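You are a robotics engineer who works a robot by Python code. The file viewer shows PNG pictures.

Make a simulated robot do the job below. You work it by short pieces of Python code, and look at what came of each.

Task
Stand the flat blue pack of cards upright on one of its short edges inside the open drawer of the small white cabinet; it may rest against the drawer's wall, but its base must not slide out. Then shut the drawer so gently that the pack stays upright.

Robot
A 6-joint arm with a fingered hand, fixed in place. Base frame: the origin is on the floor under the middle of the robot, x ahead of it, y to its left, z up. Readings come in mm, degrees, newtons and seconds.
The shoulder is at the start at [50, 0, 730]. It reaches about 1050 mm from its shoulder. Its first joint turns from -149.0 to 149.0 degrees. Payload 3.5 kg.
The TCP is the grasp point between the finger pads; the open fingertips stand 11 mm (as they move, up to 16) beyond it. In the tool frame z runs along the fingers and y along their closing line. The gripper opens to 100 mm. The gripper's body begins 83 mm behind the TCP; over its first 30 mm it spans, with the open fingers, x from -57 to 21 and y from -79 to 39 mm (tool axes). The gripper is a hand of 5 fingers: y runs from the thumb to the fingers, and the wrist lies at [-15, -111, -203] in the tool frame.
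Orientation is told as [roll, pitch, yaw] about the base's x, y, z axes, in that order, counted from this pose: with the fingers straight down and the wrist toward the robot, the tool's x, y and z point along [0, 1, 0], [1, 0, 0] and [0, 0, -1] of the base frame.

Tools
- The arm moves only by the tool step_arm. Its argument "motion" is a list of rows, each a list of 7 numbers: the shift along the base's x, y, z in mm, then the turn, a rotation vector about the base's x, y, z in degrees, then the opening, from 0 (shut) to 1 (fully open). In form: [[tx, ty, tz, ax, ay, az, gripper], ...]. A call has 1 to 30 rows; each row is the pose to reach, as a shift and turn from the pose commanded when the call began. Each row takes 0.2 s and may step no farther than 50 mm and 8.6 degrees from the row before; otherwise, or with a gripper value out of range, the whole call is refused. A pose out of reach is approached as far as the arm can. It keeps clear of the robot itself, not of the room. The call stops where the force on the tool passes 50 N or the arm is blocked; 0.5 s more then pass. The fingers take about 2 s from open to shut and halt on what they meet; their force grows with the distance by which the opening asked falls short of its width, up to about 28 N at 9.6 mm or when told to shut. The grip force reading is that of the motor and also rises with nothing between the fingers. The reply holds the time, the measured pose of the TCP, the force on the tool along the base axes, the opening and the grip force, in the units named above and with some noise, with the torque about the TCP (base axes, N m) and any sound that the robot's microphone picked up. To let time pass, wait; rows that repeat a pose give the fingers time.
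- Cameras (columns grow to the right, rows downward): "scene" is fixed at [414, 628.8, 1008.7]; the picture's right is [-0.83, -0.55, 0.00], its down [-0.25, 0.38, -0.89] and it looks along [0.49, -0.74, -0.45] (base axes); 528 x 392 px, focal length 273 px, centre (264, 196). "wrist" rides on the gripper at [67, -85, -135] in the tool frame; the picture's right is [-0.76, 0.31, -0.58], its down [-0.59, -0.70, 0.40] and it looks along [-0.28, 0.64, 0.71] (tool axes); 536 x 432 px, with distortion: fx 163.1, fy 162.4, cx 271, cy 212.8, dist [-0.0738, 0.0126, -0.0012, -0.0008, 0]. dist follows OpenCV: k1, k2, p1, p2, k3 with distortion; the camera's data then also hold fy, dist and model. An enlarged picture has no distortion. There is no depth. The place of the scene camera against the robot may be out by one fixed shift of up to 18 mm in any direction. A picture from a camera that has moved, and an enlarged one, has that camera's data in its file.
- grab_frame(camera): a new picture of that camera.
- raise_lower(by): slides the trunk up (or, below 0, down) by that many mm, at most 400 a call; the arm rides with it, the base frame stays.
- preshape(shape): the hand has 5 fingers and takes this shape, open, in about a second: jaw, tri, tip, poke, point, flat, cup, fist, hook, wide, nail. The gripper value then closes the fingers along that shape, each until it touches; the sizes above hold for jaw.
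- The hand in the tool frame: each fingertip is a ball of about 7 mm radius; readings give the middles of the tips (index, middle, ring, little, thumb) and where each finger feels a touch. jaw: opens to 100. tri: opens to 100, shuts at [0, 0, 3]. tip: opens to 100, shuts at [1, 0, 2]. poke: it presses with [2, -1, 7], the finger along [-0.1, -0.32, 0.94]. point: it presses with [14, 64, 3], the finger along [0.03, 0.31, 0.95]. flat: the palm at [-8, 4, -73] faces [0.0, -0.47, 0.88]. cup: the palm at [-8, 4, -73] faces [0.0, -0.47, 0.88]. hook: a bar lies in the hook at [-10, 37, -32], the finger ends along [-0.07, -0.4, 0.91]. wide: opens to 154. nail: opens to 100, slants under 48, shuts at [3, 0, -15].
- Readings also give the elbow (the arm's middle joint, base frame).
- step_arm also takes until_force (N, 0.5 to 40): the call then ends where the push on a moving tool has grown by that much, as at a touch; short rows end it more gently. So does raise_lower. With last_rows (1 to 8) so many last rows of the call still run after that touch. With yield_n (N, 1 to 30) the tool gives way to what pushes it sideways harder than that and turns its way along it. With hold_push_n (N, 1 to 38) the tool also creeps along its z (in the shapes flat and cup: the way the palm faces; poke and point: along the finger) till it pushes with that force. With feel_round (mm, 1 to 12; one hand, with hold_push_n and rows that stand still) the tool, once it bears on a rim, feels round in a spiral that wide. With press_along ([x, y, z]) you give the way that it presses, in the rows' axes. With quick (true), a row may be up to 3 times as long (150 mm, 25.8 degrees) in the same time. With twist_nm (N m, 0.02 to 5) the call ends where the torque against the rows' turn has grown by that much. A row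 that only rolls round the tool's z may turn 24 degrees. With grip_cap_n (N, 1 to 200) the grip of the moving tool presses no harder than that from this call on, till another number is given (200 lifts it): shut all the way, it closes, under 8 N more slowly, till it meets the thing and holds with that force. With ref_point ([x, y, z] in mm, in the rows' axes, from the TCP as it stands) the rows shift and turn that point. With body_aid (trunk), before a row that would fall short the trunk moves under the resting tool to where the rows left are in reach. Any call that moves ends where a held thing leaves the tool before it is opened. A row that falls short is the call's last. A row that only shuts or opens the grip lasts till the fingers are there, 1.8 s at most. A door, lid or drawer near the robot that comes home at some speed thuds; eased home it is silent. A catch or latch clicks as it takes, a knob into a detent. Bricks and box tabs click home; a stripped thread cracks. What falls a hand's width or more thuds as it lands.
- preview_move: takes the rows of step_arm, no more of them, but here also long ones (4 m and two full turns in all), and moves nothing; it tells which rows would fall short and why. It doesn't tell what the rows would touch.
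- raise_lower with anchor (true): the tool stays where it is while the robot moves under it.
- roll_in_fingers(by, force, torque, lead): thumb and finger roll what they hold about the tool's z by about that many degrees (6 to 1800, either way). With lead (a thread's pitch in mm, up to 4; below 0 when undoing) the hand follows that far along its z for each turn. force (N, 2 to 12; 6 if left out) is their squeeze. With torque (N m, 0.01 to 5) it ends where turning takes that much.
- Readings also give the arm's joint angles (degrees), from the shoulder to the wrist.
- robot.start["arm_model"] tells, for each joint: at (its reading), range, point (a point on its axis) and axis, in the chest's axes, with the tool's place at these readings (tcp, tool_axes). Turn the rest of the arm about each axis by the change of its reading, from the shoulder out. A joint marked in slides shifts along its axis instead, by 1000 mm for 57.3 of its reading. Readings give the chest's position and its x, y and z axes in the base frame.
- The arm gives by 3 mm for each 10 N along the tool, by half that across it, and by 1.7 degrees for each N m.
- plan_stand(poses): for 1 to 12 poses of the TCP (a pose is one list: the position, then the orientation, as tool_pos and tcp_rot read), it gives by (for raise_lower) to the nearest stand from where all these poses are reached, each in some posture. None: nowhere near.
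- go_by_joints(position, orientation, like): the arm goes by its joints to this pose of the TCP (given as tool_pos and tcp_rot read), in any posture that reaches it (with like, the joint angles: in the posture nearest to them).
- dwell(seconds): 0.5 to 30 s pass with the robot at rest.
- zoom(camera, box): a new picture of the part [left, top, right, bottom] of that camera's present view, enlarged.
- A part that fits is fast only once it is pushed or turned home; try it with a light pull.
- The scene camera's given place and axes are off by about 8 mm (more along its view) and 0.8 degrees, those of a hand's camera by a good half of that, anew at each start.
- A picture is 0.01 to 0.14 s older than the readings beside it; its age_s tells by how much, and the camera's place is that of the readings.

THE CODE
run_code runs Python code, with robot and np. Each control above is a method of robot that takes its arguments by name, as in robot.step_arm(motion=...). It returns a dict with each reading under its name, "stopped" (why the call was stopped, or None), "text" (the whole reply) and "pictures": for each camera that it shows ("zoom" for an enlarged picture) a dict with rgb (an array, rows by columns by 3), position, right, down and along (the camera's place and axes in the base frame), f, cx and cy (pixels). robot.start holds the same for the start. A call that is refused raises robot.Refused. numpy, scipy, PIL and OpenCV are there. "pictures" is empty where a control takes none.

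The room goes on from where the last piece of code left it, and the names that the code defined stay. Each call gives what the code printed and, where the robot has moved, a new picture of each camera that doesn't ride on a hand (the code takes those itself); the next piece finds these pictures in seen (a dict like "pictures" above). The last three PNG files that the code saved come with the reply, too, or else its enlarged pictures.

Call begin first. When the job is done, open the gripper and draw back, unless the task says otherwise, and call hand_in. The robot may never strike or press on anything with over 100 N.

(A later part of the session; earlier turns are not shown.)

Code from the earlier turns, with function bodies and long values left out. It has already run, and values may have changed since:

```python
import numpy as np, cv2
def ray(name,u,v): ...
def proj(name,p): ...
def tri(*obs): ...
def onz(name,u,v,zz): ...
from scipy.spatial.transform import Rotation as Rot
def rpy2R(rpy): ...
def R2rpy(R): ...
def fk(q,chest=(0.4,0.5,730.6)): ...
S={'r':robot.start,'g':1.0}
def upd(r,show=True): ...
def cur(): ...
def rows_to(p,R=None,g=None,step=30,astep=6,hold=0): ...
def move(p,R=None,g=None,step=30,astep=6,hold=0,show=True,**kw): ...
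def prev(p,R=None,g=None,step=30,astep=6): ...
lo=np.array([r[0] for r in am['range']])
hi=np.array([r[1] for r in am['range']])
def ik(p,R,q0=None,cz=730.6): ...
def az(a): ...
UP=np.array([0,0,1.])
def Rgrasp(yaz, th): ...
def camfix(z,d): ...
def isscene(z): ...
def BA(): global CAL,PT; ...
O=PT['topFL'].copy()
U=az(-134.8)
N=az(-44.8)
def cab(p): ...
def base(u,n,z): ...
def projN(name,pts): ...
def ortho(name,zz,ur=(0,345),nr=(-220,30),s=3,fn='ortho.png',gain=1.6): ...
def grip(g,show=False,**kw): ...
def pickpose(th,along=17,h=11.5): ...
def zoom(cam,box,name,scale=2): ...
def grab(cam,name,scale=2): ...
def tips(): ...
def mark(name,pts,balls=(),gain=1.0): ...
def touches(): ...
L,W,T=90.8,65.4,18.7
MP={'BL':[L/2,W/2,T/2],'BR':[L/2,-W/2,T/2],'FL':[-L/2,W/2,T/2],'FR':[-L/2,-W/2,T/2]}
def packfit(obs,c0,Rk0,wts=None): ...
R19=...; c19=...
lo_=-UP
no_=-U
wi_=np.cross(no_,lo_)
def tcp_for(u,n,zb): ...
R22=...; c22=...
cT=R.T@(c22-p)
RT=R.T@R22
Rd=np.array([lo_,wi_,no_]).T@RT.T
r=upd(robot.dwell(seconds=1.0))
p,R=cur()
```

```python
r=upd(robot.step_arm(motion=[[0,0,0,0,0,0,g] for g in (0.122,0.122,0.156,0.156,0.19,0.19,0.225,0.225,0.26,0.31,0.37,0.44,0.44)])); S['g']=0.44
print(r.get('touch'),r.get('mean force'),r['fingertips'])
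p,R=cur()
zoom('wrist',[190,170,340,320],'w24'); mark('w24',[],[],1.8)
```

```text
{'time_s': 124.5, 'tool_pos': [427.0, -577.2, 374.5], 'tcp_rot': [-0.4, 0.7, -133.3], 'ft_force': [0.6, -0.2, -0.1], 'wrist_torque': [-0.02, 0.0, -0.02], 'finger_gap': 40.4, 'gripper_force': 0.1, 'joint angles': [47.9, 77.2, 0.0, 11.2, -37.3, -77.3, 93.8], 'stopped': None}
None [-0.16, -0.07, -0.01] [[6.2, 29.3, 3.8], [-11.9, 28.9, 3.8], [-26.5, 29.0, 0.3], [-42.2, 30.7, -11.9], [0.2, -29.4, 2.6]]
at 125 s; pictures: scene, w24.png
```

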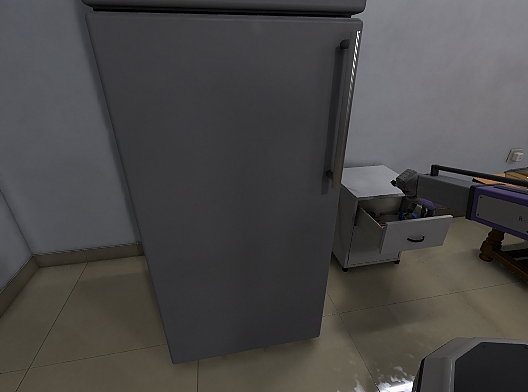

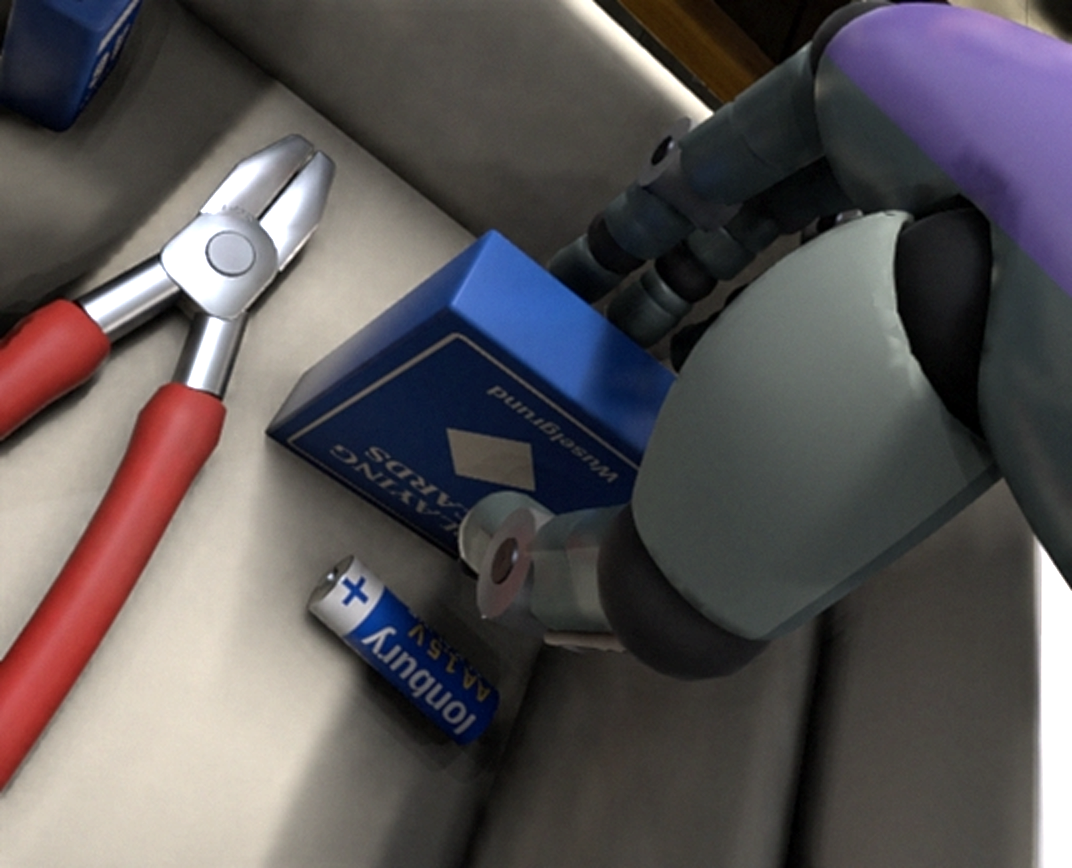

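```python
p,R=cur()
c24,R24=packfit([('w24','BR',267,432),('w24','FRb',492,229),('w24','FR',451,306),('w24','BRb',303,374),('w24','d3',446,428),('w24','d2',455,473),('w24','d1',535,490),('w24','d4',531,443)],p+R@cT,R@RT)
r=move(p+UP*40,R,step=5)
r=move(p+UP*130,R,step=15,hold=2)
zoom('wrist',[130,150,370,400],'w25'); mark('w25',[PT[k] for k in ('bat1+','bat2+','pivot','flFR')],[],1.6)
zoom('scene',[340,160,470,275],'s25'); mark('s25',[],[],1.6)
```

```text
centre [ 428.8 -576.6  340.2] [ 228.3 -113.5  340.2] scene off [0. 0. 0.] rms 1.22
 long [ 0.005  0.002 -1.   ] width [-0.707  0.707 -0.002] normal [0.707 0.707 0.005]
{'time_s': 126.5, 'tool_pos': [428.0, -576.9, 416.3], 'tcp_rot': [-0.4, 0.6, -133.3], 'ft_force': [0.6, 0.8, -0.1], 'wrist_torque': [-0.03, 0.0, 0.02], 'finger_gap': 40.4, 'gripper_force': 0.2, 'joint angles': [47.9, 80.6, 0.0, 10.7, -36.9, -80.0, 91.7], 'stopped': None}
{'time_s': 128.2, 'tool_pos': [426.2, -578.8, 503.3], 'tcp_rot': [-0.4, 0.6, -133.3], 'ft_force': [-0.1, 0.8, -0.3], 'wrist_torque': [0.04, 0.01, -0.04], 'finger_gap': 40.5, 'gripper_force': 0.0, 'joint angles': [48.1, 88.2, 0.0, 10.2, -36.3, -86.0, 87.0], 'stopped': None}
at 128 s; pictures: scene, w25.png, s25.png
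```

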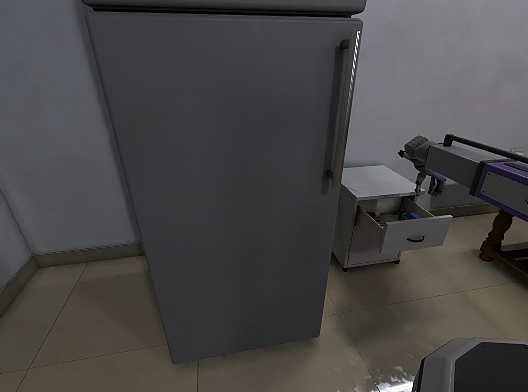

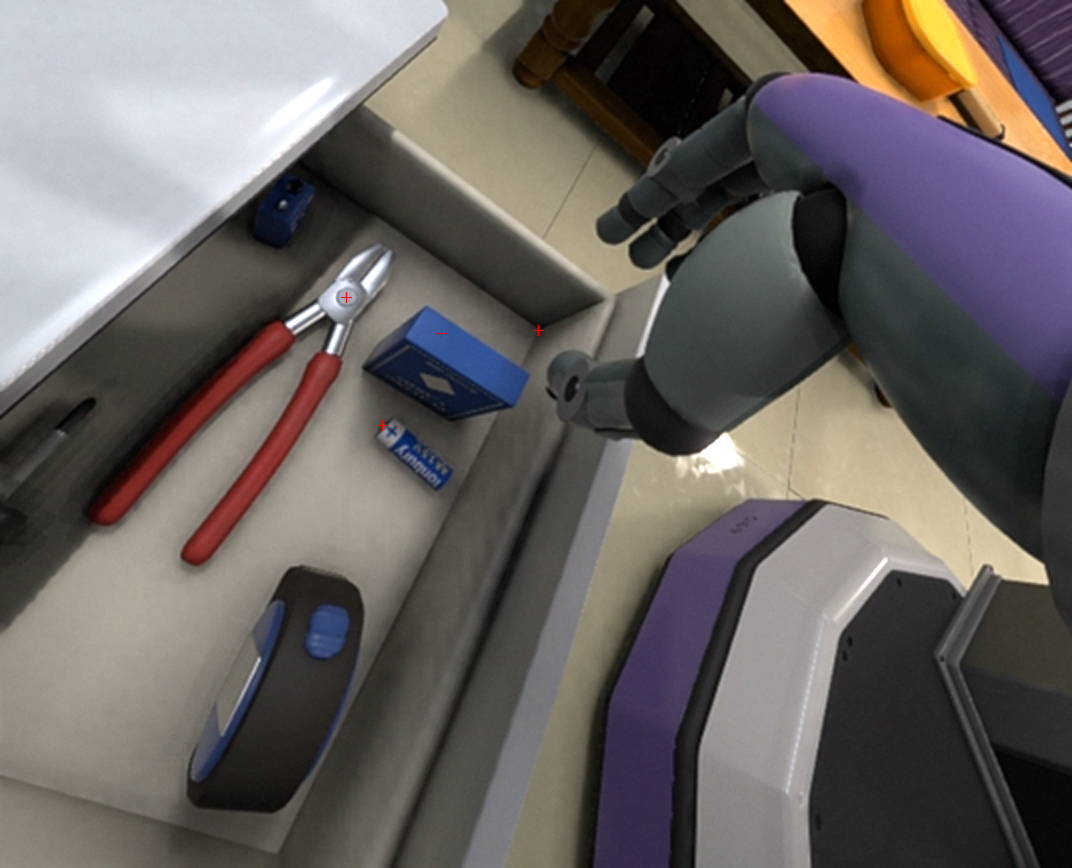

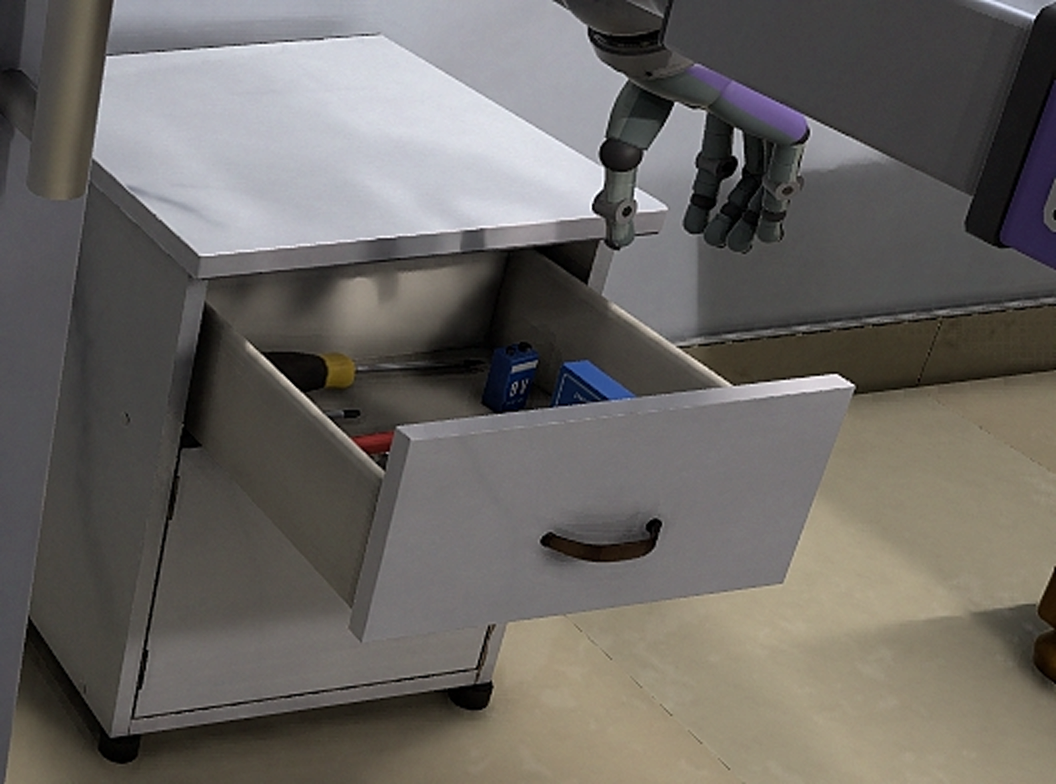

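```python
r=upd(robot.raise_lower(by=90))
r=upd(robot.preshape(shape='poke')); print(r['fingertips'],r['finger_gap']); S['g']=1.0
cz=r['chest position'][2]
Rc=Rgrasp(-134.8,55)
tipT=np.array([2,-1,7.])
for n_,z_ in ((-240,540),(-240,395),(-195,395),(-100,395),(15,395)):
    print(n_,z_,ik(base(173,n_,z_)-Rc@tipT,Rc,None,cz))
# closed position of the front: plane of the lower door / carcass
for nm,(u_,v_) in {'carcass L top':(192,280),'carcass R':(612,250)}.items():
    o,d=ray('s25',u_,v_)
    for uu in ((8,12,16) if 'L' in nm else (330,334,338)):
        t=(uu-(o-O)@U)/(d@U); print(nm,cab(o+d*t))
prev(base(173,-240,540)-Rc@tipT,Rc)
```

```text
{'time_s': 129.8, 'tool_pos': [424.7, -577.1, 594.1], 'tcp_rot': [-0.4, 0.6, -133.2], 'ft_force': [1.0, -0.5, -0.3], 'wrist_torque': [0.01, 0.03, 0.01], 'finger_gap': 40.5, 'gripper_force': 0.1, 'joint angles': [48.0, 88.4, 0.0, 10.1, -36.3, -86.2, 86.9], 'stopped': None}
{'time_s': 131.4, 'tool_pos': [425.0, -577.3, 594.3], 'tcp_rot': [-0.4, 0.7, -133.3], 'ft_force': [0.4, 0.3, 0.1], 'wrist_torque': [-0.02, 0.03, -0.02], 'finger_gap': 0.0, 'gripper_force': 0.2, 'joint angles': [48.0, 88.4, 0.0, 10.1, -36.4, -86.2, 86.9], 'stopped': None}
[[2.2, 5.8, 1.4], [-8.9, -7.4, -25.3], [-23.7, -13.5, -33.3], [-36.7, -14.2, -40.5], [10.9, 0.9, -36.7]] 0.0
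-240 540 (array([ 41.3,  65.1,   0. ,  -4.3, -76.2, -41.3, 164.6]), False, np.float64(0.0))
-240 395 (array([ 41.3,  49.4,   0. ,   0.3, -94.7, -40. , 188.8]), False, np.float64(0.0))
-195 395 (array([ 41.7,  52.6,   0. ,   2.3, -91.1, -39.5, 183.8]), False, np.float64(0.0))
-100 395 (array([ 42.3,  58.1,   0. ,   6.7, -84.7, -39.3, 175.1]), False, np.float64(0.0))
15 395 (array([ 42.7,  63.1,   0. ,  12.5, -78.8, -39.6, 167.2]), True, np.float64(0.0))
carcass L top [  8.   18.2 419.4]
carcass L top [ 12.   24.6 415.6]
carcass L top [ 16.   31.  411.9]
carcass R [330.   21.3 407. ]
carcass R [334.   25.5 404.5]
carcass R [338.   29.7 402. ]
would fall short: row 6, 7, 8, 9, 10 (row 6: joint 3 at its end (1 is at the shoulder); short by 4.0 mm and 1.0 degrees; the last pose is in reach with the trunk moved by 150.0 mm; with body_aid the robot looks for a place from which the rows are in reach)
fingertips at the last pose, as now bent (base frame): [[370.0, -450.0, 543.0], [360.0, -421.0, 549.0], [352.0, -406.0, 541.0], [343.0, -396.0, 535.0], [355.0, -429.0, 572.0]]
at 131 s; pictures: scene
```

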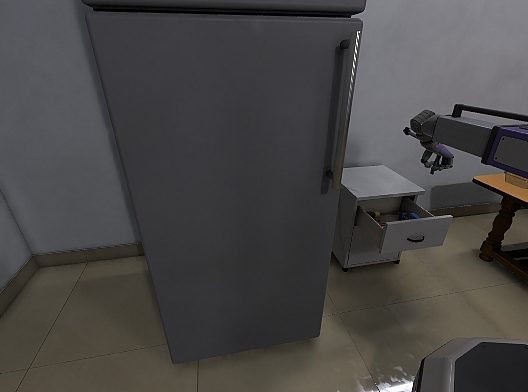

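```python
fd=np.array([-0.1,-0.32,0.94])
hand=np.array([[-10,12,-12],[-27,12,-16],[-45,12,-28],[-58,20,-50],[-58,30,-70],[-10,38,-65],[20,38,-70],[22,20,-45],[12,25,-25],[-5,25,-25],[22,0,-35],[22,-30,-45],[21,-55,-90],[-57,-55,-110],[-57,20,-100],[67,-85,-135]],float)
for cz_ in (820,900,960):
  for ya in (-100,-110,-120):
    for th in (40,50):
        Rc=Rgrasp(ya,th); q=[45,70,0,5,-50,-50,120]; qs=[]
        for n_,z_ in ((-225,470),(-225,385),(30,385)):
            q,ok,c=ik(base(173,n_,z_)-Rc@tipT,Rc,q,cz_); qs.append((q[[1,3,4,5,6]].tolist(),ok))
        f=Rc@fd; cam=Rc@(np.array([67,-85,-135])-tipT)
        print(cz_,ya,th,'finger',np.round([f@U,f@N,f[2]],2),'cam',np.round([cam@U,cam@N,cam[2]]),qs)
```

```text
820 -100 40 finger [-0.56  0.25 -0.78] cam [-45. -82. 151.] [([62.7, -2.5, -11.0, -10.7, 66.8], False), ([53.7, 0.1, -54.8, -2.5, 110.7], True), ([65.9, 12.6, -23.0, -15.1, 81.2], True)]
820 -100 50 finger [-0.64  0.36 -0.68] cam [ -31. -103.  141.] [([58.5, -2.5, -83.2, 4.4, 143.8], False), ([49.9, 0.4, -25.9, 10.1, 86.1], True), ([63.3, 12.4, -10.6, -4.2, 74.3], True)]
820 -110 40 finger [-0.51  0.34 -0.78] cam [-59. -73. 151.] [([62.6, -2.6, -50.2, -17.8, 114.0], False), ([53.6, 0.0, -79.4, -13.9, 144.3], True), ([66.0, 12.7, -46.8, -22.1, 111.8], True)]
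820 -110 50 finger [-0.57  0.46 -0.68] cam [-48. -96. 141.] [([58.1, -2.8, -93.8, -8.9, 162.5], False), ([49.5, 0.1, -135.7, -12.8, 205.0], False), ([63.2, 12.3, -68.5, -13.1, 138.6], True)]
820 -120 40 finger [-0.44  0.43 -0.78] cam [-71. -62. 151.] [([63.0, -2.2, -60.1, -28.9, 132.0], False), ([54.0, 0.3, -76.4, -25.5, 150.3], True), ([66.2, 13.1, -55.8, -31.4, 127.6], True)]
820 -120 50 finger [-0.48  0.55 -0.68] cam [-64. -86. 141.] [([58.3, -2.6, -85.1, -22.1, 161.9], False), ([49.8, 0.3, -105.9, -22.9, 184.4], False), ([63.4, 12.6, -73.4, -24.4, 150.0], True)]
900 -100 40 finger [-0.56  0.25 -0.78] cam [-45. -82. 151.] [([54.2, -0.1, -46.7, -2.8, 102.6], False), ([46.7, 3.0, -159.6, -5.9, 215.7], False), ([60.3, 14.7, -35.5, -10.1, 94.0], True)]
900 -100 50 finger [-0.64  0.36 -0.68] cam [ -31. -103.  141.] [([50.4, 0.2, -27.0, 9.7, 87.3], True), ([43.4, 3.5, -15.9, 16.2, 75.9], True), ([57.7, 14.7, 29.2, 1.6, 34.5], True)]
900 -110 40 finger [-0.51  0.34 -0.78] cam [-59. -73. 151.] [([54.0, -0.1, -77.5, -14.0, 142.3], False), ([46.6, 3.0, -107.4, -14.3, 173.1], False), ([60.3, 14.7, -59.1, -18.6, 124.9], True)]
900 -110 50 finger [-0.57  0.46 -0.68] cam [-48. -96. 141.] [([49.9, -0.0, -134.3, -12.4, 203.5], False), ([43.0, 3.3, -150.0, -18.0, 219.8], False), ([57.6, 14.6, -93.4, -12.2, 164.0], True)]
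900 -120 40 finger [-0.44  0.43 -0.78] cam [-71. -62. 151.] [([54.5, 0.2, -75.4, -25.6, 149.2], True), ([47.1, 3.3, -91.2, -24.8, 166.5], True), ([60.6, 15.1, -64.3, -28.6, 137.4], True)]
900 -120 50 finger [-0.48  0.55 -0.68] cam [-64. -86. 141.] [([50.2, 0.1, -104.8, -22.8, 183.2], False), ([43.3, 3.5, -119.3, -25.4, 199.0], False), ([57.8, 14.8, -85.8, -23.4, 163.6], True)]
960 -100 40 finger [-0.56  0.25 -0.78] cam [-45. -82. 151.] [([48.7, 2.1, -149.6, -4.1, 205.7], False), ([42.4, 5.5, -168.2, -10.1, 224.4], False), ([56.4, 16.5, -53.5, -7.3, 112.2], True)]
960 -100 50 finger [-0.64  0.36 -0.68] cam [ -31. -103.  141.] [([45.3, 2.5, -17.9, 14.4, 78.0], True), ([39.4, 6.1, -12.9, 20.1, 72.7], True), ([53.9, 16.6, 8.6, 5.2, 55.1], True)]
960 -110 40 finger [-0.51  0.34 -0.78] cam [-59. -73. 151.] [([48.6, 2.0, -99.5, -13.8, 165.0], True), ([42.2, 5.4, -122.0, -16.1, 188.2], False), ([56.4, 16.5, -70.1, -16.9, 136.4], True)]
960 -110 50 finger [-0.57  0.46 -0.68] cam [-48. -96. 141.] [([44.8, 2.3, -146.8, -16.4, 216.5], False), ([38.9, 5.9, -155.2, -21.6, 225.3], False), ([53.8, 16.5, -110.1, -12.9, 181.2], False)]
960 -120 40 finger [-0.44  0.43 -0.78] cam [-71. -62. 151.] [([49.1, 2.3, -86.8, -24.8, 161.7], True), ([42.7, 5.7, -100.5, -25.2, 176.8], False), ([56.7, 16.9, -71.1, -27.1, 145.0], True)]
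960 -120 50 finger [-0.48  0.55 -0.68] cam [-64. -86. 141.] [([45.2, 2.4, -115.7, -24.5, 195.1], False), ([39.2, 6.0, -126.1, -27.6, 206.6], False), ([54.0, 16.7, -94.5, -23.4, 173.1], False)]
at 131 s; pictures: none, as the robot has not moved
```

```python
rng=np.random.default_rng(0); out=[]
ZP=385
cands=Rot.random(60000,random_state=1).as_matrix()
cnt=0
for Rc in cands:
    f=Rc@fd
    if f@N<0.68: continue
    h=(hand-tipT)@Rc.T; hn=h@N; hz=h[:,2]+ZP
    if hn.max()>-9: continue
    if np.any((hz>418)&(hz<465)&(hn>-45)): continue
    if np.any((hz<358)&(hn>-40)): continue
    cam=Rc@(np.array([67,-85,-135])-tipT)
    if cam[2]<95: continue
    wr=Rc@(np.array([-15,-111,-203])-tipT)
    if wr[2]<70: continue
    cnt+=1
    if cnt>250: break
    for cz_ in (860,):
        q=[45,60,0,5,-50,-50,120]; qs=[]; good=True
        for n_,z_ in ((-225,ZP),(30,ZP)):
            q,ok,c=ik(base(173,n_,z_)-Rc@tipT,Rc,q,cz_); qs.append(q)
            if not ok or c>1 or abs(q[5])<22 or abs(q[6])>162 or q[3]<0.7 or q[1]<41: good=False; break
        if good: out.append((cam[2],Rc,f,cam,wr,qs))
print(cnt,len(out))
out.sort(key=lambda o:-o[0])
for o in out[:15]: print(R2rpy(o[1]).round(0),'f',np.round([o[2]@U,o[2]@N,o[2][2]],2),'cam',np.round([o[3]@U,o[3]@N,o[3][2]]),'wr',np.round([o[4]@U,o[4]@N,o[4][2]]),o[5])
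```

```text
81 0
at 131 s; pictures: none, as the robot has not moved
```

```python
def ik2(p,R,cz_):
    best=[]
    for s0 in ([45,60,0,5,-50,-50,120],[45,60,0,5,50,-50,-120],[45,60,0,5,0,50,0],[45,60,0,5,0,-50,0]):
        q,ok,c=ik(p,R,s0,cz_)
        for j in (4,5,6): q[j]=(q[j]+180)%360-180
        for qq in (q,np.r_[q[:4],(q[4]+360)%360-180,-q[5],(q[6]+360)%360-180]):
            if c<1 and np.all(qq>=lo-1e-6) and np.all(qq<=hi+1e-6) and not any(np.allclose(qq,b,atol=1) for b in best): best.append(qq)
        if c<1: break
    return best
out=[];cnt=0
for Rc in cands:
    f=Rc@fd
    if f@N<0.62: continue
    h=(hand-tipT)@Rc.T; hn=h@N; hz=h[:,2]+ZP
    if hn.max()>-9: continue
    if np.any((hz>418)&(hz<465)&(hn>-42)): continue
    if np.any((hz<355)&(hn>-38)): continue
    cam=Rc@(np.array([67,-85,-135])-tipT); wr=Rc@(np.array([-15,-111,-203])-tipT)
    if cam[2]<60 or wr[2]<70: continue
    cnt+=1
    if cnt>260: break
    for cz_ in (820,900):
        for q in ik2(base(173,-225,ZP)-Rc@tipT,Rc,cz_):
            q2,ok,c=ik(base(173,30,ZP)-Rc@tipT,Rc,q,cz_)
            if ok and min(abs(q[5]),abs(q2[5]))>18 and max(abs(q[6]),abs(q2[6]))<165 and q[3]>0.5 and q[1]>40 and q2[3]<18.5: out.append((cam[2],Rc,f,cam,wr,[q,q2],cz_))
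print(cnt,len(out))
out.sort(key=lambda o:-o[0])
for o in out[:30]: print(o[6],R2rpy(o[1]).round(0),'f',np.round([o[2]@U,o[2]@N,o[2][2]],2),'cam',np.round([o[3]@U,o[3]@N,o[3][2]]),'wr',np.round([o[4]@U,o[4]@N,o[4][2]]),[q[[1,3,4,5,6]].round().tolist() for q in o[5]])
```

```text
261 433
820 [  65.   57. -163.] f [-0.13  0.99 -0.  ] cam [  -1. -114.  136.] wr [ -92. -174.  133.] [[52.0, 1.0, -66.0, -25.0, -136.0], [65.0, 13.0, -46.0, -32.0, -158.0]]
820 [  65.   57. -163.] f [-0.13  0.99 -0.  ] cam [  -1. -114.  136.] wr [ -92. -174.  133.] [[52.0, 1.0, 114.0, 25.0, 44.0], [65.0, 13.0, 133.0, 32.0, 22.0]]
900 [  65.   57. -163.] f [-0.13  0.99 -0.  ] cam [  -1. -114.  136.] wr [ -92. -174.  133.] [[46.0, 4.0, -80.0, -23.0, -120.0], [59.0, 16.0, -54.0, -29.0, -150.0]]
900 [  65.   57. -163.] f [-0.13  0.99 -0.  ] cam [  -1. -114.  136.] wr [ -92. -174.  133.] [[46.0, 4.0, 100.0, 23.0, 60.0], [59.0, 16.0, 126.0, 29.0, 30.0]]
820 [  67.   56. -166.] f [-0.05  1.   -0.  ] cam [ -13. -114.  135.] wr [-109. -167.  129.] [[52.0, 1.0, -68.0, -31.0, -130.0], [65.0, 14.0, -52.0, -37.0, -150.0]]
820 [  67.   56. -166.] f [-0.05  1.   -0.  ] cam [ -13. -114.  135.] wr [-109. -167.  129.] [[52.0, 1.0, 112.0, 31.0, 50.0], [65.0, 14.0, 128.0, 37.0, 30.0]]
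900 [  67.   56. -166.] f [-0.05  1.   -0.  ] cam [ -13. -114.  135.] wr [-109. -167.  129.] [[46.0, 4.0, -79.0, -29.0, -118.0], [59.0, 16.0, -58.0, -34.0, -143.0]]
900 [  67.   56. -166.] f [-0.05  1.   -0.  ] cam [ -13. -114.  135.] wr [-109. -167.  129.] [[46.0, 4.0, 101.0, 29.0, 62.0], [59.0, 16.0, 122.0, 33.0, 37.0]]
820 [  72.   39. -143.] f [-0.35  0.93 -0.09] cam [ -16. -115.  134.] wr [ -86. -195.  106.] [[48.0, 1.0, -96.0, -25.0, -128.0], [62.0, 13.0, -68.0, -27.0, -160.0]]
820 [  72.   39. -143.] f [-0.35  0.93 -0.09] cam [ -16. -115.  134.] wr [ -86. -195.  106.] [[48.0, 1.0, 84.0, 25.0, 52.0], [62.0, 13.0, 112.0, 27.0, 20.0]]
900 [  72.   39. -143.] f [-0.35  0.93 -0.09] cam [ -16. -115.  134.] wr [ -86. -195.  106.] [[42.0, 4.0, -109.0, -26.0, -114.0], [57.0, 15.0, -78.0, -26.0, -148.0]]
900 [  72.   39. -143.] f [-0.35  0.93 -0.09] cam [ -16. -115.  134.] wr [ -86. -195.  106.] [[42.0, 4.0, 71.0, 26.0, 66.0], [57.0, 15.0, 102.0, 26.0, 32.0]]
820 [  73.   36. -144.] f [-0.33  0.94 -0.11] cam [ -26. -114.  134.] wr [ -95. -192.  102.] [[48.0, 1.0, -96.0, -29.0, -129.0], [62.0, 13.0, -72.0, -30.0, -157.0]]
820 [  73.   36. -144.] f [-0.33  0.94 -0.11] cam [ -26. -114.  134.] wr [ -95. -192.  102.] [[48.0, 1.0, 84.0, 29.0, 51.0], [62.0, 13.0, 108.0, 30.0, 23.0]]
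900 [  73.   36. -144.] f [-0.33  0.94 -0.11] cam [ -26. -114.  134.] wr [ -95. -192.  102.] [[42.0, 4.0, -107.0, -30.0, -117.0], [57.0, 16.0, -81.0, -29.0, -147.0]]
900 [  73.   36. -144.] f [-0.33  0.94 -0.11] cam [ -26. -114.  134.] wr [ -95. -192.  102.] [[42.0, 4.0, 73.0, 30.0, 63.0], [57.0, 16.0, 99.0, 29.0, 33.0]]
820 [  70.   53. -153.] f [-0.24  0.97  0.01] cam [   3. -117.  133.] wr [ -81. -187.  122.] [[50.0, 1.0, -79.0, -21.0, -130.0], [64.0, 13.0, -51.0, -27.0, -160.0]]
820 [  70.   53. -153.] f [-0.24  0.97  0.01] cam [   3. -117.  133.] wr [ -81. -187.  122.] [[50.0, 1.0, 101.0, 21.0, 50.0], [64.0, 13.0, 129.0, 27.0, 20.0]]
900 [  70.   53. -153.] f [-0.24  0.97  0.01] cam [   3. -117.  133.] wr [ -81. -187.  122.] [[44.0, 4.0, -96.0, -21.0, -112.0], [58.0, 15.0, -61.0, -24.0, -150.0]]
900 [  70.   53. -153.] f [-0.24  0.97  0.01] cam [   3. -117.  133.] wr [ -81. -187.  122.] [[44.0, 4.0, 84.0, 21.0, 68.0], [58.0, 15.0, 119.0, 24.0, 30.0]]
820 [  73.   33. -139.] f [-0.41  0.9  -0.14] cam [ -23. -116.  132.] wr [ -82. -201.   97.] [[47.0, 1.0, -107.0, -26.0, -126.0], [61.0, 13.0, -77.0, -26.0, -159.0]]
820 [  73.   33. -139.] f [-0.41  0.9  -0.14] cam [ -23. -116.  132.] wr [ -82. -201.   97.] [[47.0, 1.0, 73.0, 26.0, 54.0], [61.0, 13.0, 103.0, 26.0, 21.0]]
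900 [  73.   33. -139.] f [-0.41  0.9  -0.14] cam [ -23. -116.  132.] wr [ -82. -201.   97.] [[41.0, 4.0, -118.0, -28.0, -113.0], [56.0, 15.0, -88.0, -25.0, -146.0]]
900 [  73.   33. -139.] f [-0.41  0.9  -0.14] cam [ -23. -116.  132.] wr [ -82. -201.   97.] [[41.0, 4.0, 62.0, 28.0, 67.0], [56.0, 15.0, 92.0, 25.0, 34.0]]
820 [  72.   27. -138.] f [-0.4   0.89 -0.19] cam [ -34. -114.  132.] wr [ -89. -200.   93.] [[47.0, 1.0, -107.0, -30.0, -130.0], [61.0, 13.0, -81.0, -29.0, -159.0]]
820 [  72.   27. -138.] f [-0.4   0.89 -0.19] cam [ -34. -114.  132.] wr [ -89. -200.   93.] [[47.0, 1.0, 73.0, 30.0, 50.0], [61.0, 13.0, 99.0, 29.0, 21.0]]
900 [  72.   27. -138.] f [-0.4   0.89 -0.19] cam [ -34. -114.  132.] wr [ -89. -200.   93.] [[41.0, 4.0, -116.0, -32.0, -119.0], [56.0, 15.0, -91.0, -28.0, -148.0]]
900 [  72.   27. -138.] f [-0.4   0.89 -0.19] cam [ -34. -114.  132.] wr [ -89. -200.   93.] [[41.0, 4.0, 64.0, 32.0, 61.0], [56.0, 15.0, 89.0, 28.0, 32.0]]
820 [  70.   20. -127.] f [-0.55  0.78 -0.28] cam [ -25. -116.  132.] wr [ -56. -213.   90.] [[46.0, 1.0, -131.0, -23.0, -122.0], [60.0, 12.0, -91.0, -19.0, -163.0]]
820 [  70.   20. -127.] f [-0.55  0.78 -0.28] cam [ -25. -116.  132.] wr [ -56. -213.   90.] [[46.0, 1.0, 49.0, 23.0, 58.0], [60.0, 12.0, 89.0, 19.0, 17.0]]
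at 131 s; pictures: none, as the robot has not moved
```

```python
r=upd(robot.raise_lower(by=80)); cz=r['chest position'][2]; S['g']=0.0
Rc=rpy2R([66,48,-160])
f=Rc@fd; print('finger',np.round([f@U,f@N,f[2]],2)); h=(hand-tipT)@Rc.T; print(np.c_[h@U,h@N,h[:,2]].round())
q=[45,60,0,5,-70,-30,-130]; way=[]
for n_,z_ in ((-130,570),(-215,480),(-225,385),(-100,385),(30,385)):
    q,ok,c=ik(base(173,n_,z_)-Rc@tipT,Rc,q,cz); way.append(q); print(n_,z_,q,ok)
q0=np.array(r['joint angles']); q1=way[0]
for t in np.linspace(0,1,11):
    qq=q0*(1-t)+q1*t; p,R=fk(qq,(0.4,0.5,cz)); print(qq.round(),cab(p),'cam',cab(p+R@[67,-85,-135]),'min z',(p+hand@R.T)[:,2].min().round())
```

```text
{'time_s': 132.9, 'tool_pos': [424.8, -577.3, 674.3], 'tcp_rot': [-0.3, 0.6, -133.2], 'ft_force': [0.9, 0.2, -0.3], 'wrist_torque': [0.0, 0.0, 0.01], 'finger_gap': 0.0, 'gripper_force': 0.1, 'joint angles': [48.0, 88.3, 0.0, 10.1, -36.4, -86.1, 86.9], 'stopped': None}
finger [-0.16  0.98 -0.08]
[[  -4.  -23.  -12.]
 [ -18.  -28.  -21.]
 [ -33.  -41.  -29.]
 [ -41.  -65.  -37.]
 [ -37.  -87.  -39.]
 [   6.  -81.  -17.]
 [  29.  -83.    3.]
 [  22.  -54.   11.]
 [  20.  -37.   -4.]
 [   7.  -39.  -15.]
 [  12.  -39.   23.]
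 [  -8.  -40.   48.]
 [ -29.  -76.   78.]
 [ -93. -101.   36.]
 [ -46. -113.  -23.]
 [ -16. -107.  141.]]
-130 570 [  42.9   67.7    0.     2.8  -50.2  -38.3 -162.8] True
-215 480 [  42.4   54.3    0.     1.   -66.8  -31.5 -142.4] True
-225 385 [  42.4   45.6    0.     4.1  -81.   -29.1 -125.9] True
-100 385 [  43.    53.4    0.     9.5  -68.2  -30.8 -141.1] True
30 385 [  43.3   59.3    0.    15.7  -59.7  -33.1 -151.4] True
[ 48.  88.   0.  10. -36. -86.  87.] [ 230.5 -117.2  675.2] cam [144.9 -51.7 810.5] min z 687.0
[ 47.  86.   0.   9. -38. -81.  62.] [ 226.2 -133.8  653.3] cam [110.6 -79.9 770.3] min z 667.0
[ 47.  84.   0.   9. -39. -77.  37.] [ 228.  -150.2  636.1] cam [  88.5 -122.3  734.6] min z 650.0
[ 46.  82.   0.   8. -41. -72.  12.] [ 234.5 -163.   623.5] cam [  82.8 -171.6  706.3] min z 628.0
[ 46.  80.   0.   7. -42. -67. -13.] [ 242.7 -169.7  615.1] cam [  93.6 -219.   687.8] min z 610.0
[ 45.  78.   0.   6. -43. -62. -38.] [ 248.9 -169.3  609.7] cam [ 116.8 -256.5  679.7] min z 596.0
[ 45.  76.   0.   6. -45. -57. -63.] [ 249.6 -162.6  605.7] cam [ 145.2 -278.3  681. ] min z 582.0
[ 44.  74.   0.   5. -46. -53. -88.] [ 242.1 -152.4  601.1] cam [ 170.  -282.9  688.9] min z 570.0
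[  44.   72.    0.    4.  -47.  -48. -113.] [ 225.6 -142.1  594.2] cam [ 183.1 -272.8  699.4] min z 563.0
[  43.   70.    0.    4.  -49.  -43. -138.] [ 201.2 -135.8  583.7] cam [ 179.3 -254.4  707.9] min z 545.0
[  43.   68.    0.    3.  -50.  -38. -163.] [ 171.7 -136.5  569.4] cam [ 157.3 -236.   710.2] min z 531.0
at 133 s; pictures: scene
```

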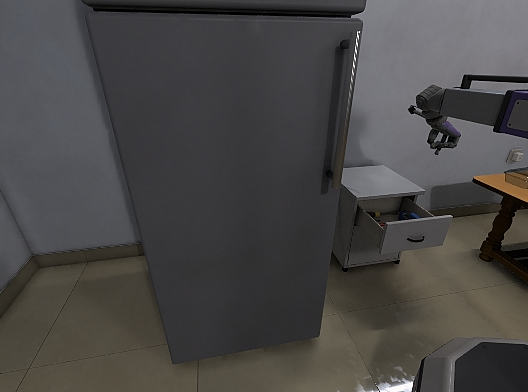

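```python
for t in (0.2,0.4,0.6,0.8,1.0):
    qq=q0*(1-t)+q1*t; p,R=fk(qq,(0.4,0.5,cz))
    if t==1.0: p=base(173,-130,570)-Rc@tipT; R=Rc
    pv=robot.preview_move(motion=rows_to(p,R,None,30,5))
    if 'every row is in reach' not in pv['text']: print(pv['text']); break
    r=move(p,R,astep=5)
    if r['stopped']: break
grab('wrist','w26'); mark('w26',[],[],1.4)
zoom('scene',[350,100,500,260],'s26'); mark('s26',[],[],1.4)
```

```text
{'time_s': 135.5, 'tool_pos': [404.1, -551.7, 636.0], 'tcp_rot': [-27.1, 6.6, -87.9], 'ft_force': [-0.9, 0.4, -0.6], 'wrist_torque': [0.01, 0.0, 0.01], 'finger_gap': 0.0, 'gripper_force': 0.0, 'joint angles': [46.9, 84.3, 0.0, 8.6, -39.1, -76.8, 37.0], 'stopped': None}
{'time_s': 138.1, 'tool_pos': [377.9, -545.5, 615.7], 'tcp_rot': [-49.4, 27.7, -48.1], 'ft_force': [-0.5, 0.6, 0.1], 'wrist_torque': [0.03, 0.03, 0.0], 'finger_gap': 0.0, 'gripper_force': 0.0, 'joint angles': [45.8, 80.2, 0.0, 7.0, -42.0, -67.0, -13.1], 'stopped': None}
{'time_s': 140.9, 'tool_pos': [379.9, -558.3, 605.8], 'tcp_rot': [-61.1, 58.6, -11.3], 'ft_force': [-0.5, -0.5, -0.4], 'wrist_torque': [-0.02, -0.01, -0.01], 'finger_gap': 0.0, 'gripper_force': 0.0, 'joint angles': [44.9, 76.1, 0.0, 5.7, -44.4, -57.6, -63.2], 'stopped': None}
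{'time_s': 143.7, 'tool_pos': [409.3, -552.8, 593.4], 'tcp_rot': [38.5, 82.1, 130.6], 'ft_force': [0.4, 0.2, 0.0], 'wrist_torque': [-0.04, 0.02, 0.02], 'finger_gap': 0.0, 'gripper_force': 0.1, 'joint angles': [43.8, 71.7, 0.0, 4.1, -47.8, -47.6, -112.5], 'stopped': None}
{'time_s': 146.5, 'tool_pos': [454.0, -520.2, 572.2], 'tcp_rot': [65.9, 47.7, -160.4], 'ft_force': [-0.2, -0.6, 0.3], 'wrist_torque': [0.02, 0.03, -0.01], 'finger_gap': 0.0, 'gripper_force': 0.0, 'joint angles': [42.6, 68.1, 0.0, 2.8, -50.1, -39.1, -162.9], 'stopped': None}
at 147 s; pictures: scene, w26.png, s26.png
```

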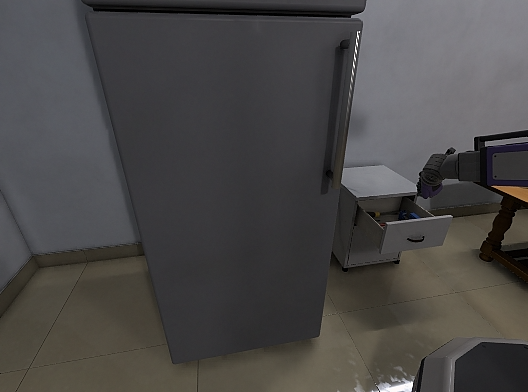

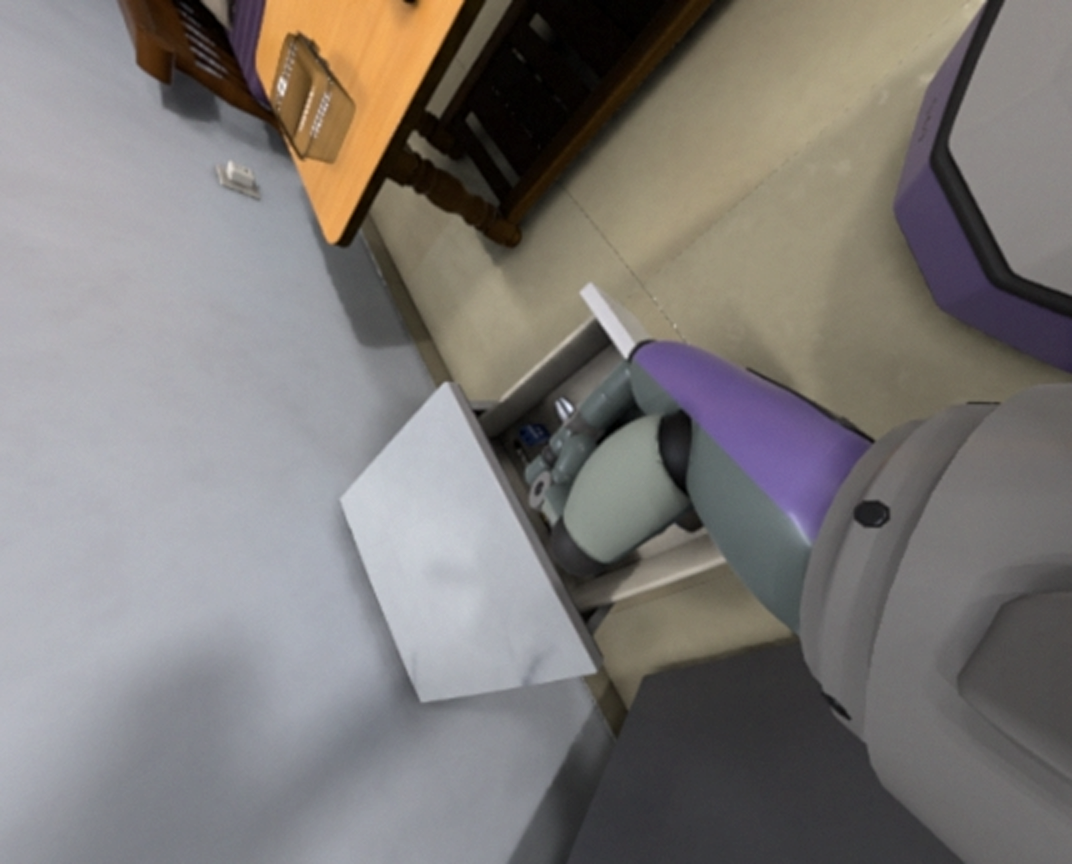

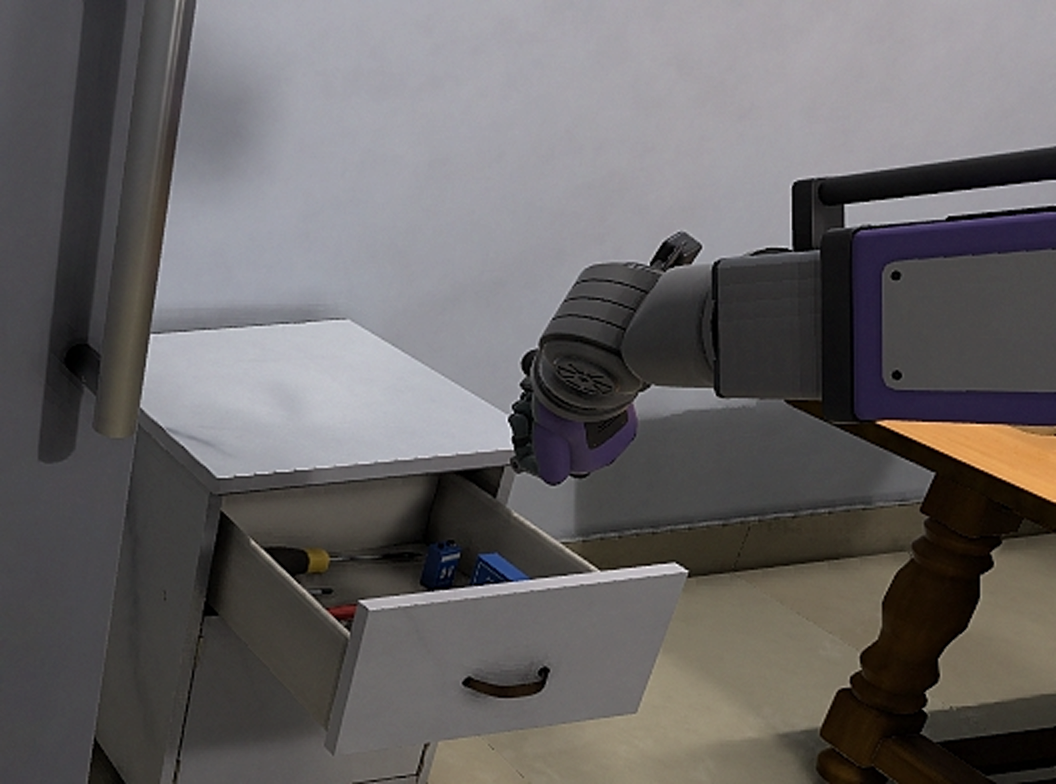

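```python
def ptcp(n_,z_=385,u_=173): return base(u_,n_,z_)-Rc@tipT
def tipc(): p,R=cur(); return cab(p+R@tipT)
for n_,z_ in ((-170,520),(-218,475),(-222,385)):
    pv=robot.preview_move(motion=rows_to(ptcp(n_,z_),Rc,None,12,5))
    if 'every row is in reach' not in pv['text']: print(pv['text']); break
    r=move(ptcp(n_,z_),Rc,step=12,hold=2 if z_==385 else 0,until_force=4 if z_<500 else None) if z_<500 else move(ptcp(n_,z_),Rc,step=12)
    print(tipc(),r.get('mean force'))
    if r['stopped']: break
zoom('wrist',[150,130,370,340],'w27'); mark('w27',[],tips(),1.4)
zoom('scene',[350,150,490,280],'s27'); mark('s27',[],tips(),1.4)
```

```text
{'time_s': 148.7, 'tool_pos': [423.4, -493.1, 517.7], 'tcp_rot': [65.9, 48.2, -159.9], 'ft_force': [-0.8, 0.2, -0.1], 'wrist_torque': [-0.02, -0.04, -0.04], 'finger_gap': 0.0, 'gripper_force': 0.1, 'joint angles': [42.9, 60.7, 0.0, 1.8, -57.6, -33.9, -153.5], 'stopped': None}
[ 174.6 -169.   517.8] None
{'time_s': 151.8, 'tool_pos': [388.5, -454.3, 475.5], 'tcp_rot': [66.2, 47.7, -159.6], 'ft_force': [-0.2, -0.4, -0.3], 'wrist_torque': [-0.05, -0.01, 0.02], 'finger_gap': 0.0, 'gripper_force': 0.1, 'joint angles': [42.1, 53.5, 0.0, 0.8, -68.3, -31.4, -140.9], 'stopped': None}
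[ 171.7 -221.1  475.6] None
{'time_s': 156.0, 'tool_pos': [387.7, -456.5, 383.5], 'tcp_rot': [65.9, 48.3, -160.4], 'ft_force': [0.3, -1.0, -0.7], 'wrist_torque': [-0.03, 0.0, -0.02], 'finger_gap': 0.0, 'gripper_force': 0.1, 'joint angles': [42.4, 46.0, 0.0, 4.2, -80.4, -29.3, -126.2], 'stopped': None}
[ 173.9 -220.2  383.6] [-0.24, -0.16, -0.26]
at 156 s; pictures: scene, w27.png, s27.png
```

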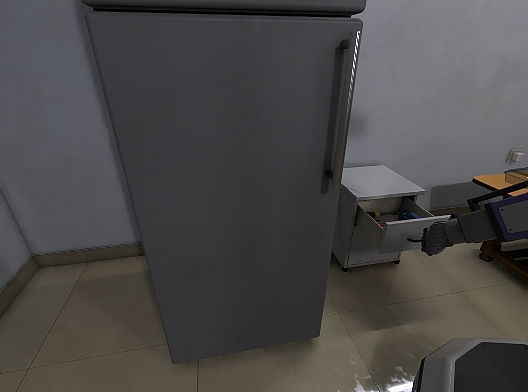

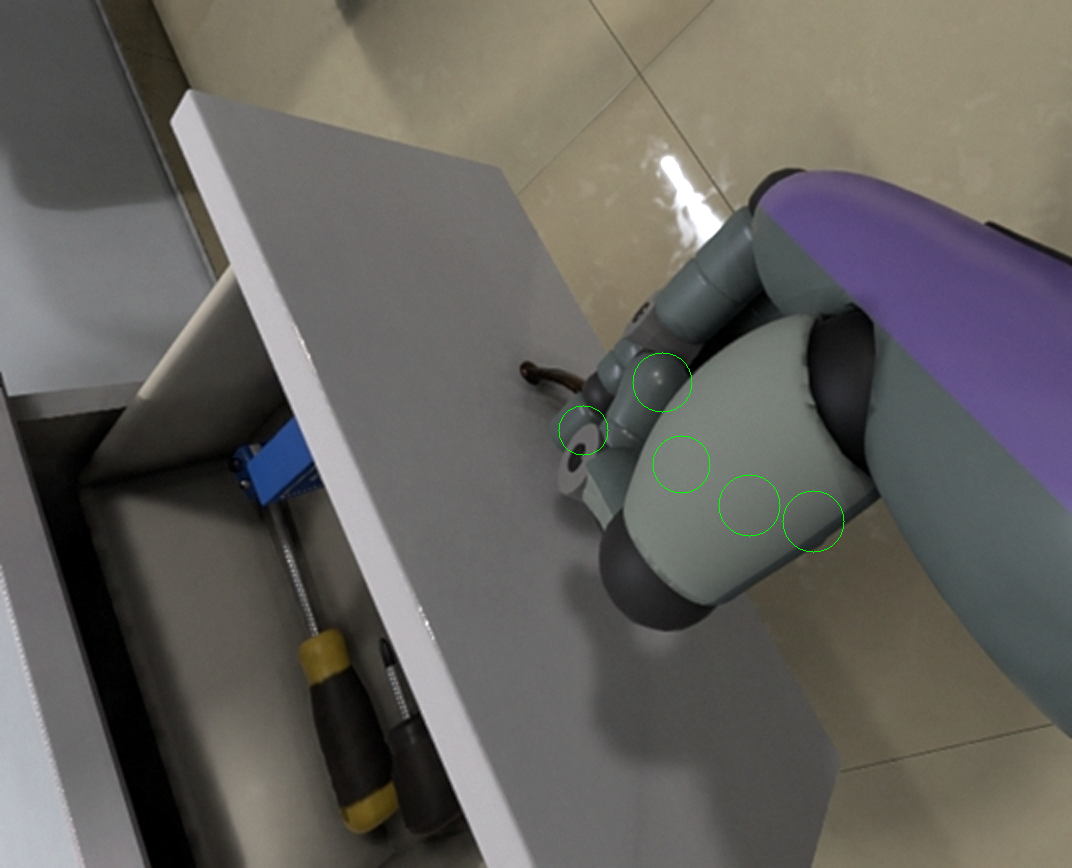

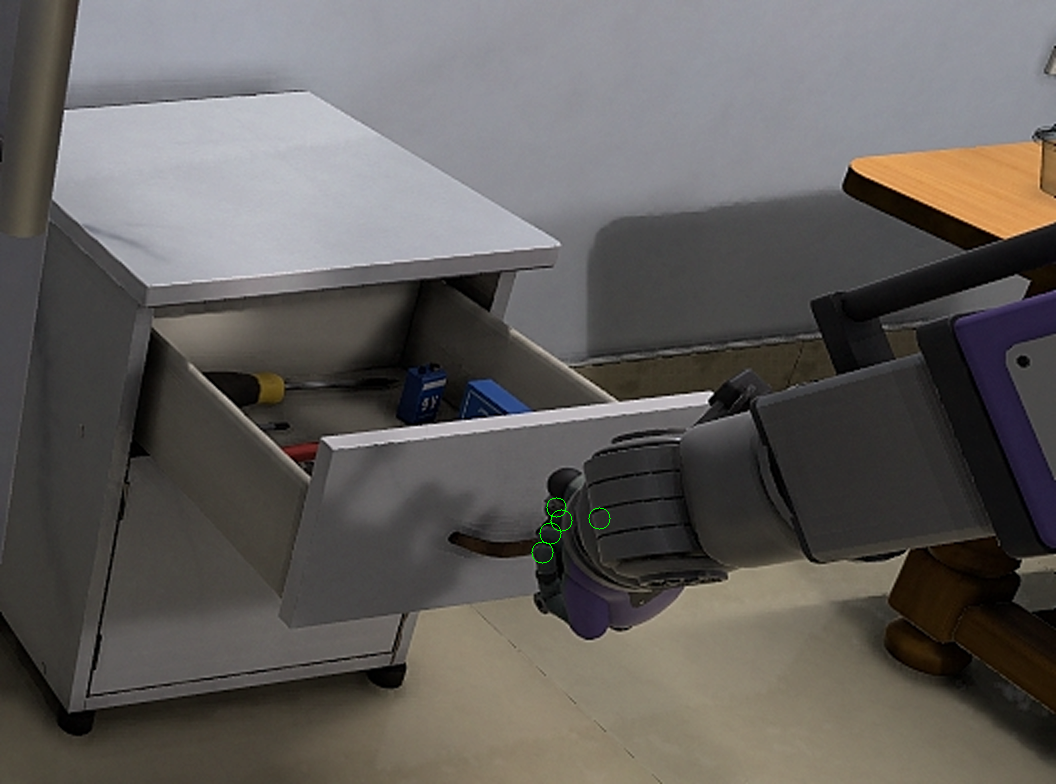

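```python
def push(d,step,uf,hold=0):
    p,R=cur(); t=tipc()
    tgt=ptcp(t[1]+d,384)
    r=move(tgt,Rc,step=step,hold=hold,until_force=uf,show=False)
    F=np.array(r['ft_force']); print('t',r['time_s'],'tip',tipc(),'F n,u,z',np.round([F@N,F@U,F[2]],1),'mean',r.get('mean force'),'touch',r.get('touch'),'stop',r['stopped'],[l for l in r['text'].split('\n') if 'sound' in l or 'heard' in l or 'micro' in l])
    return r
r=push(15,3,3)
r=push(20,1.0,2)
r=push(30,1.5,10)
zoom('wrist',[150,130,370,340],'w28'); mark('w28',[],[],1.4)
zoom('scene',[350,150,490,280],'s28'); mark('s28',[],[],1.4)
```

```text
t 157.6 tip [ 173.3 -205.3  385. ] F n,u,z [-0.7 -0.3  0. ] mean None touch None stop None []
t 160.9 tip [ 173.  -195.1  385.3] F n,u,z [0.1 0.4 0.8] mean None touch None stop stopped in row 14: the force on the tool changed by as much as was asked; the commanded pose now lies on the row's line, as far along as the tool got []
t 165.2 tip [ 173.4 -166.2  381.4] F n,u,z [-1.5 -0.6  1.7] mean None touch [[5.0, 4.8, 7.7], None, None, None, None] stop None []
at 165 s; pictures: scene, w28.png, s28.png
```

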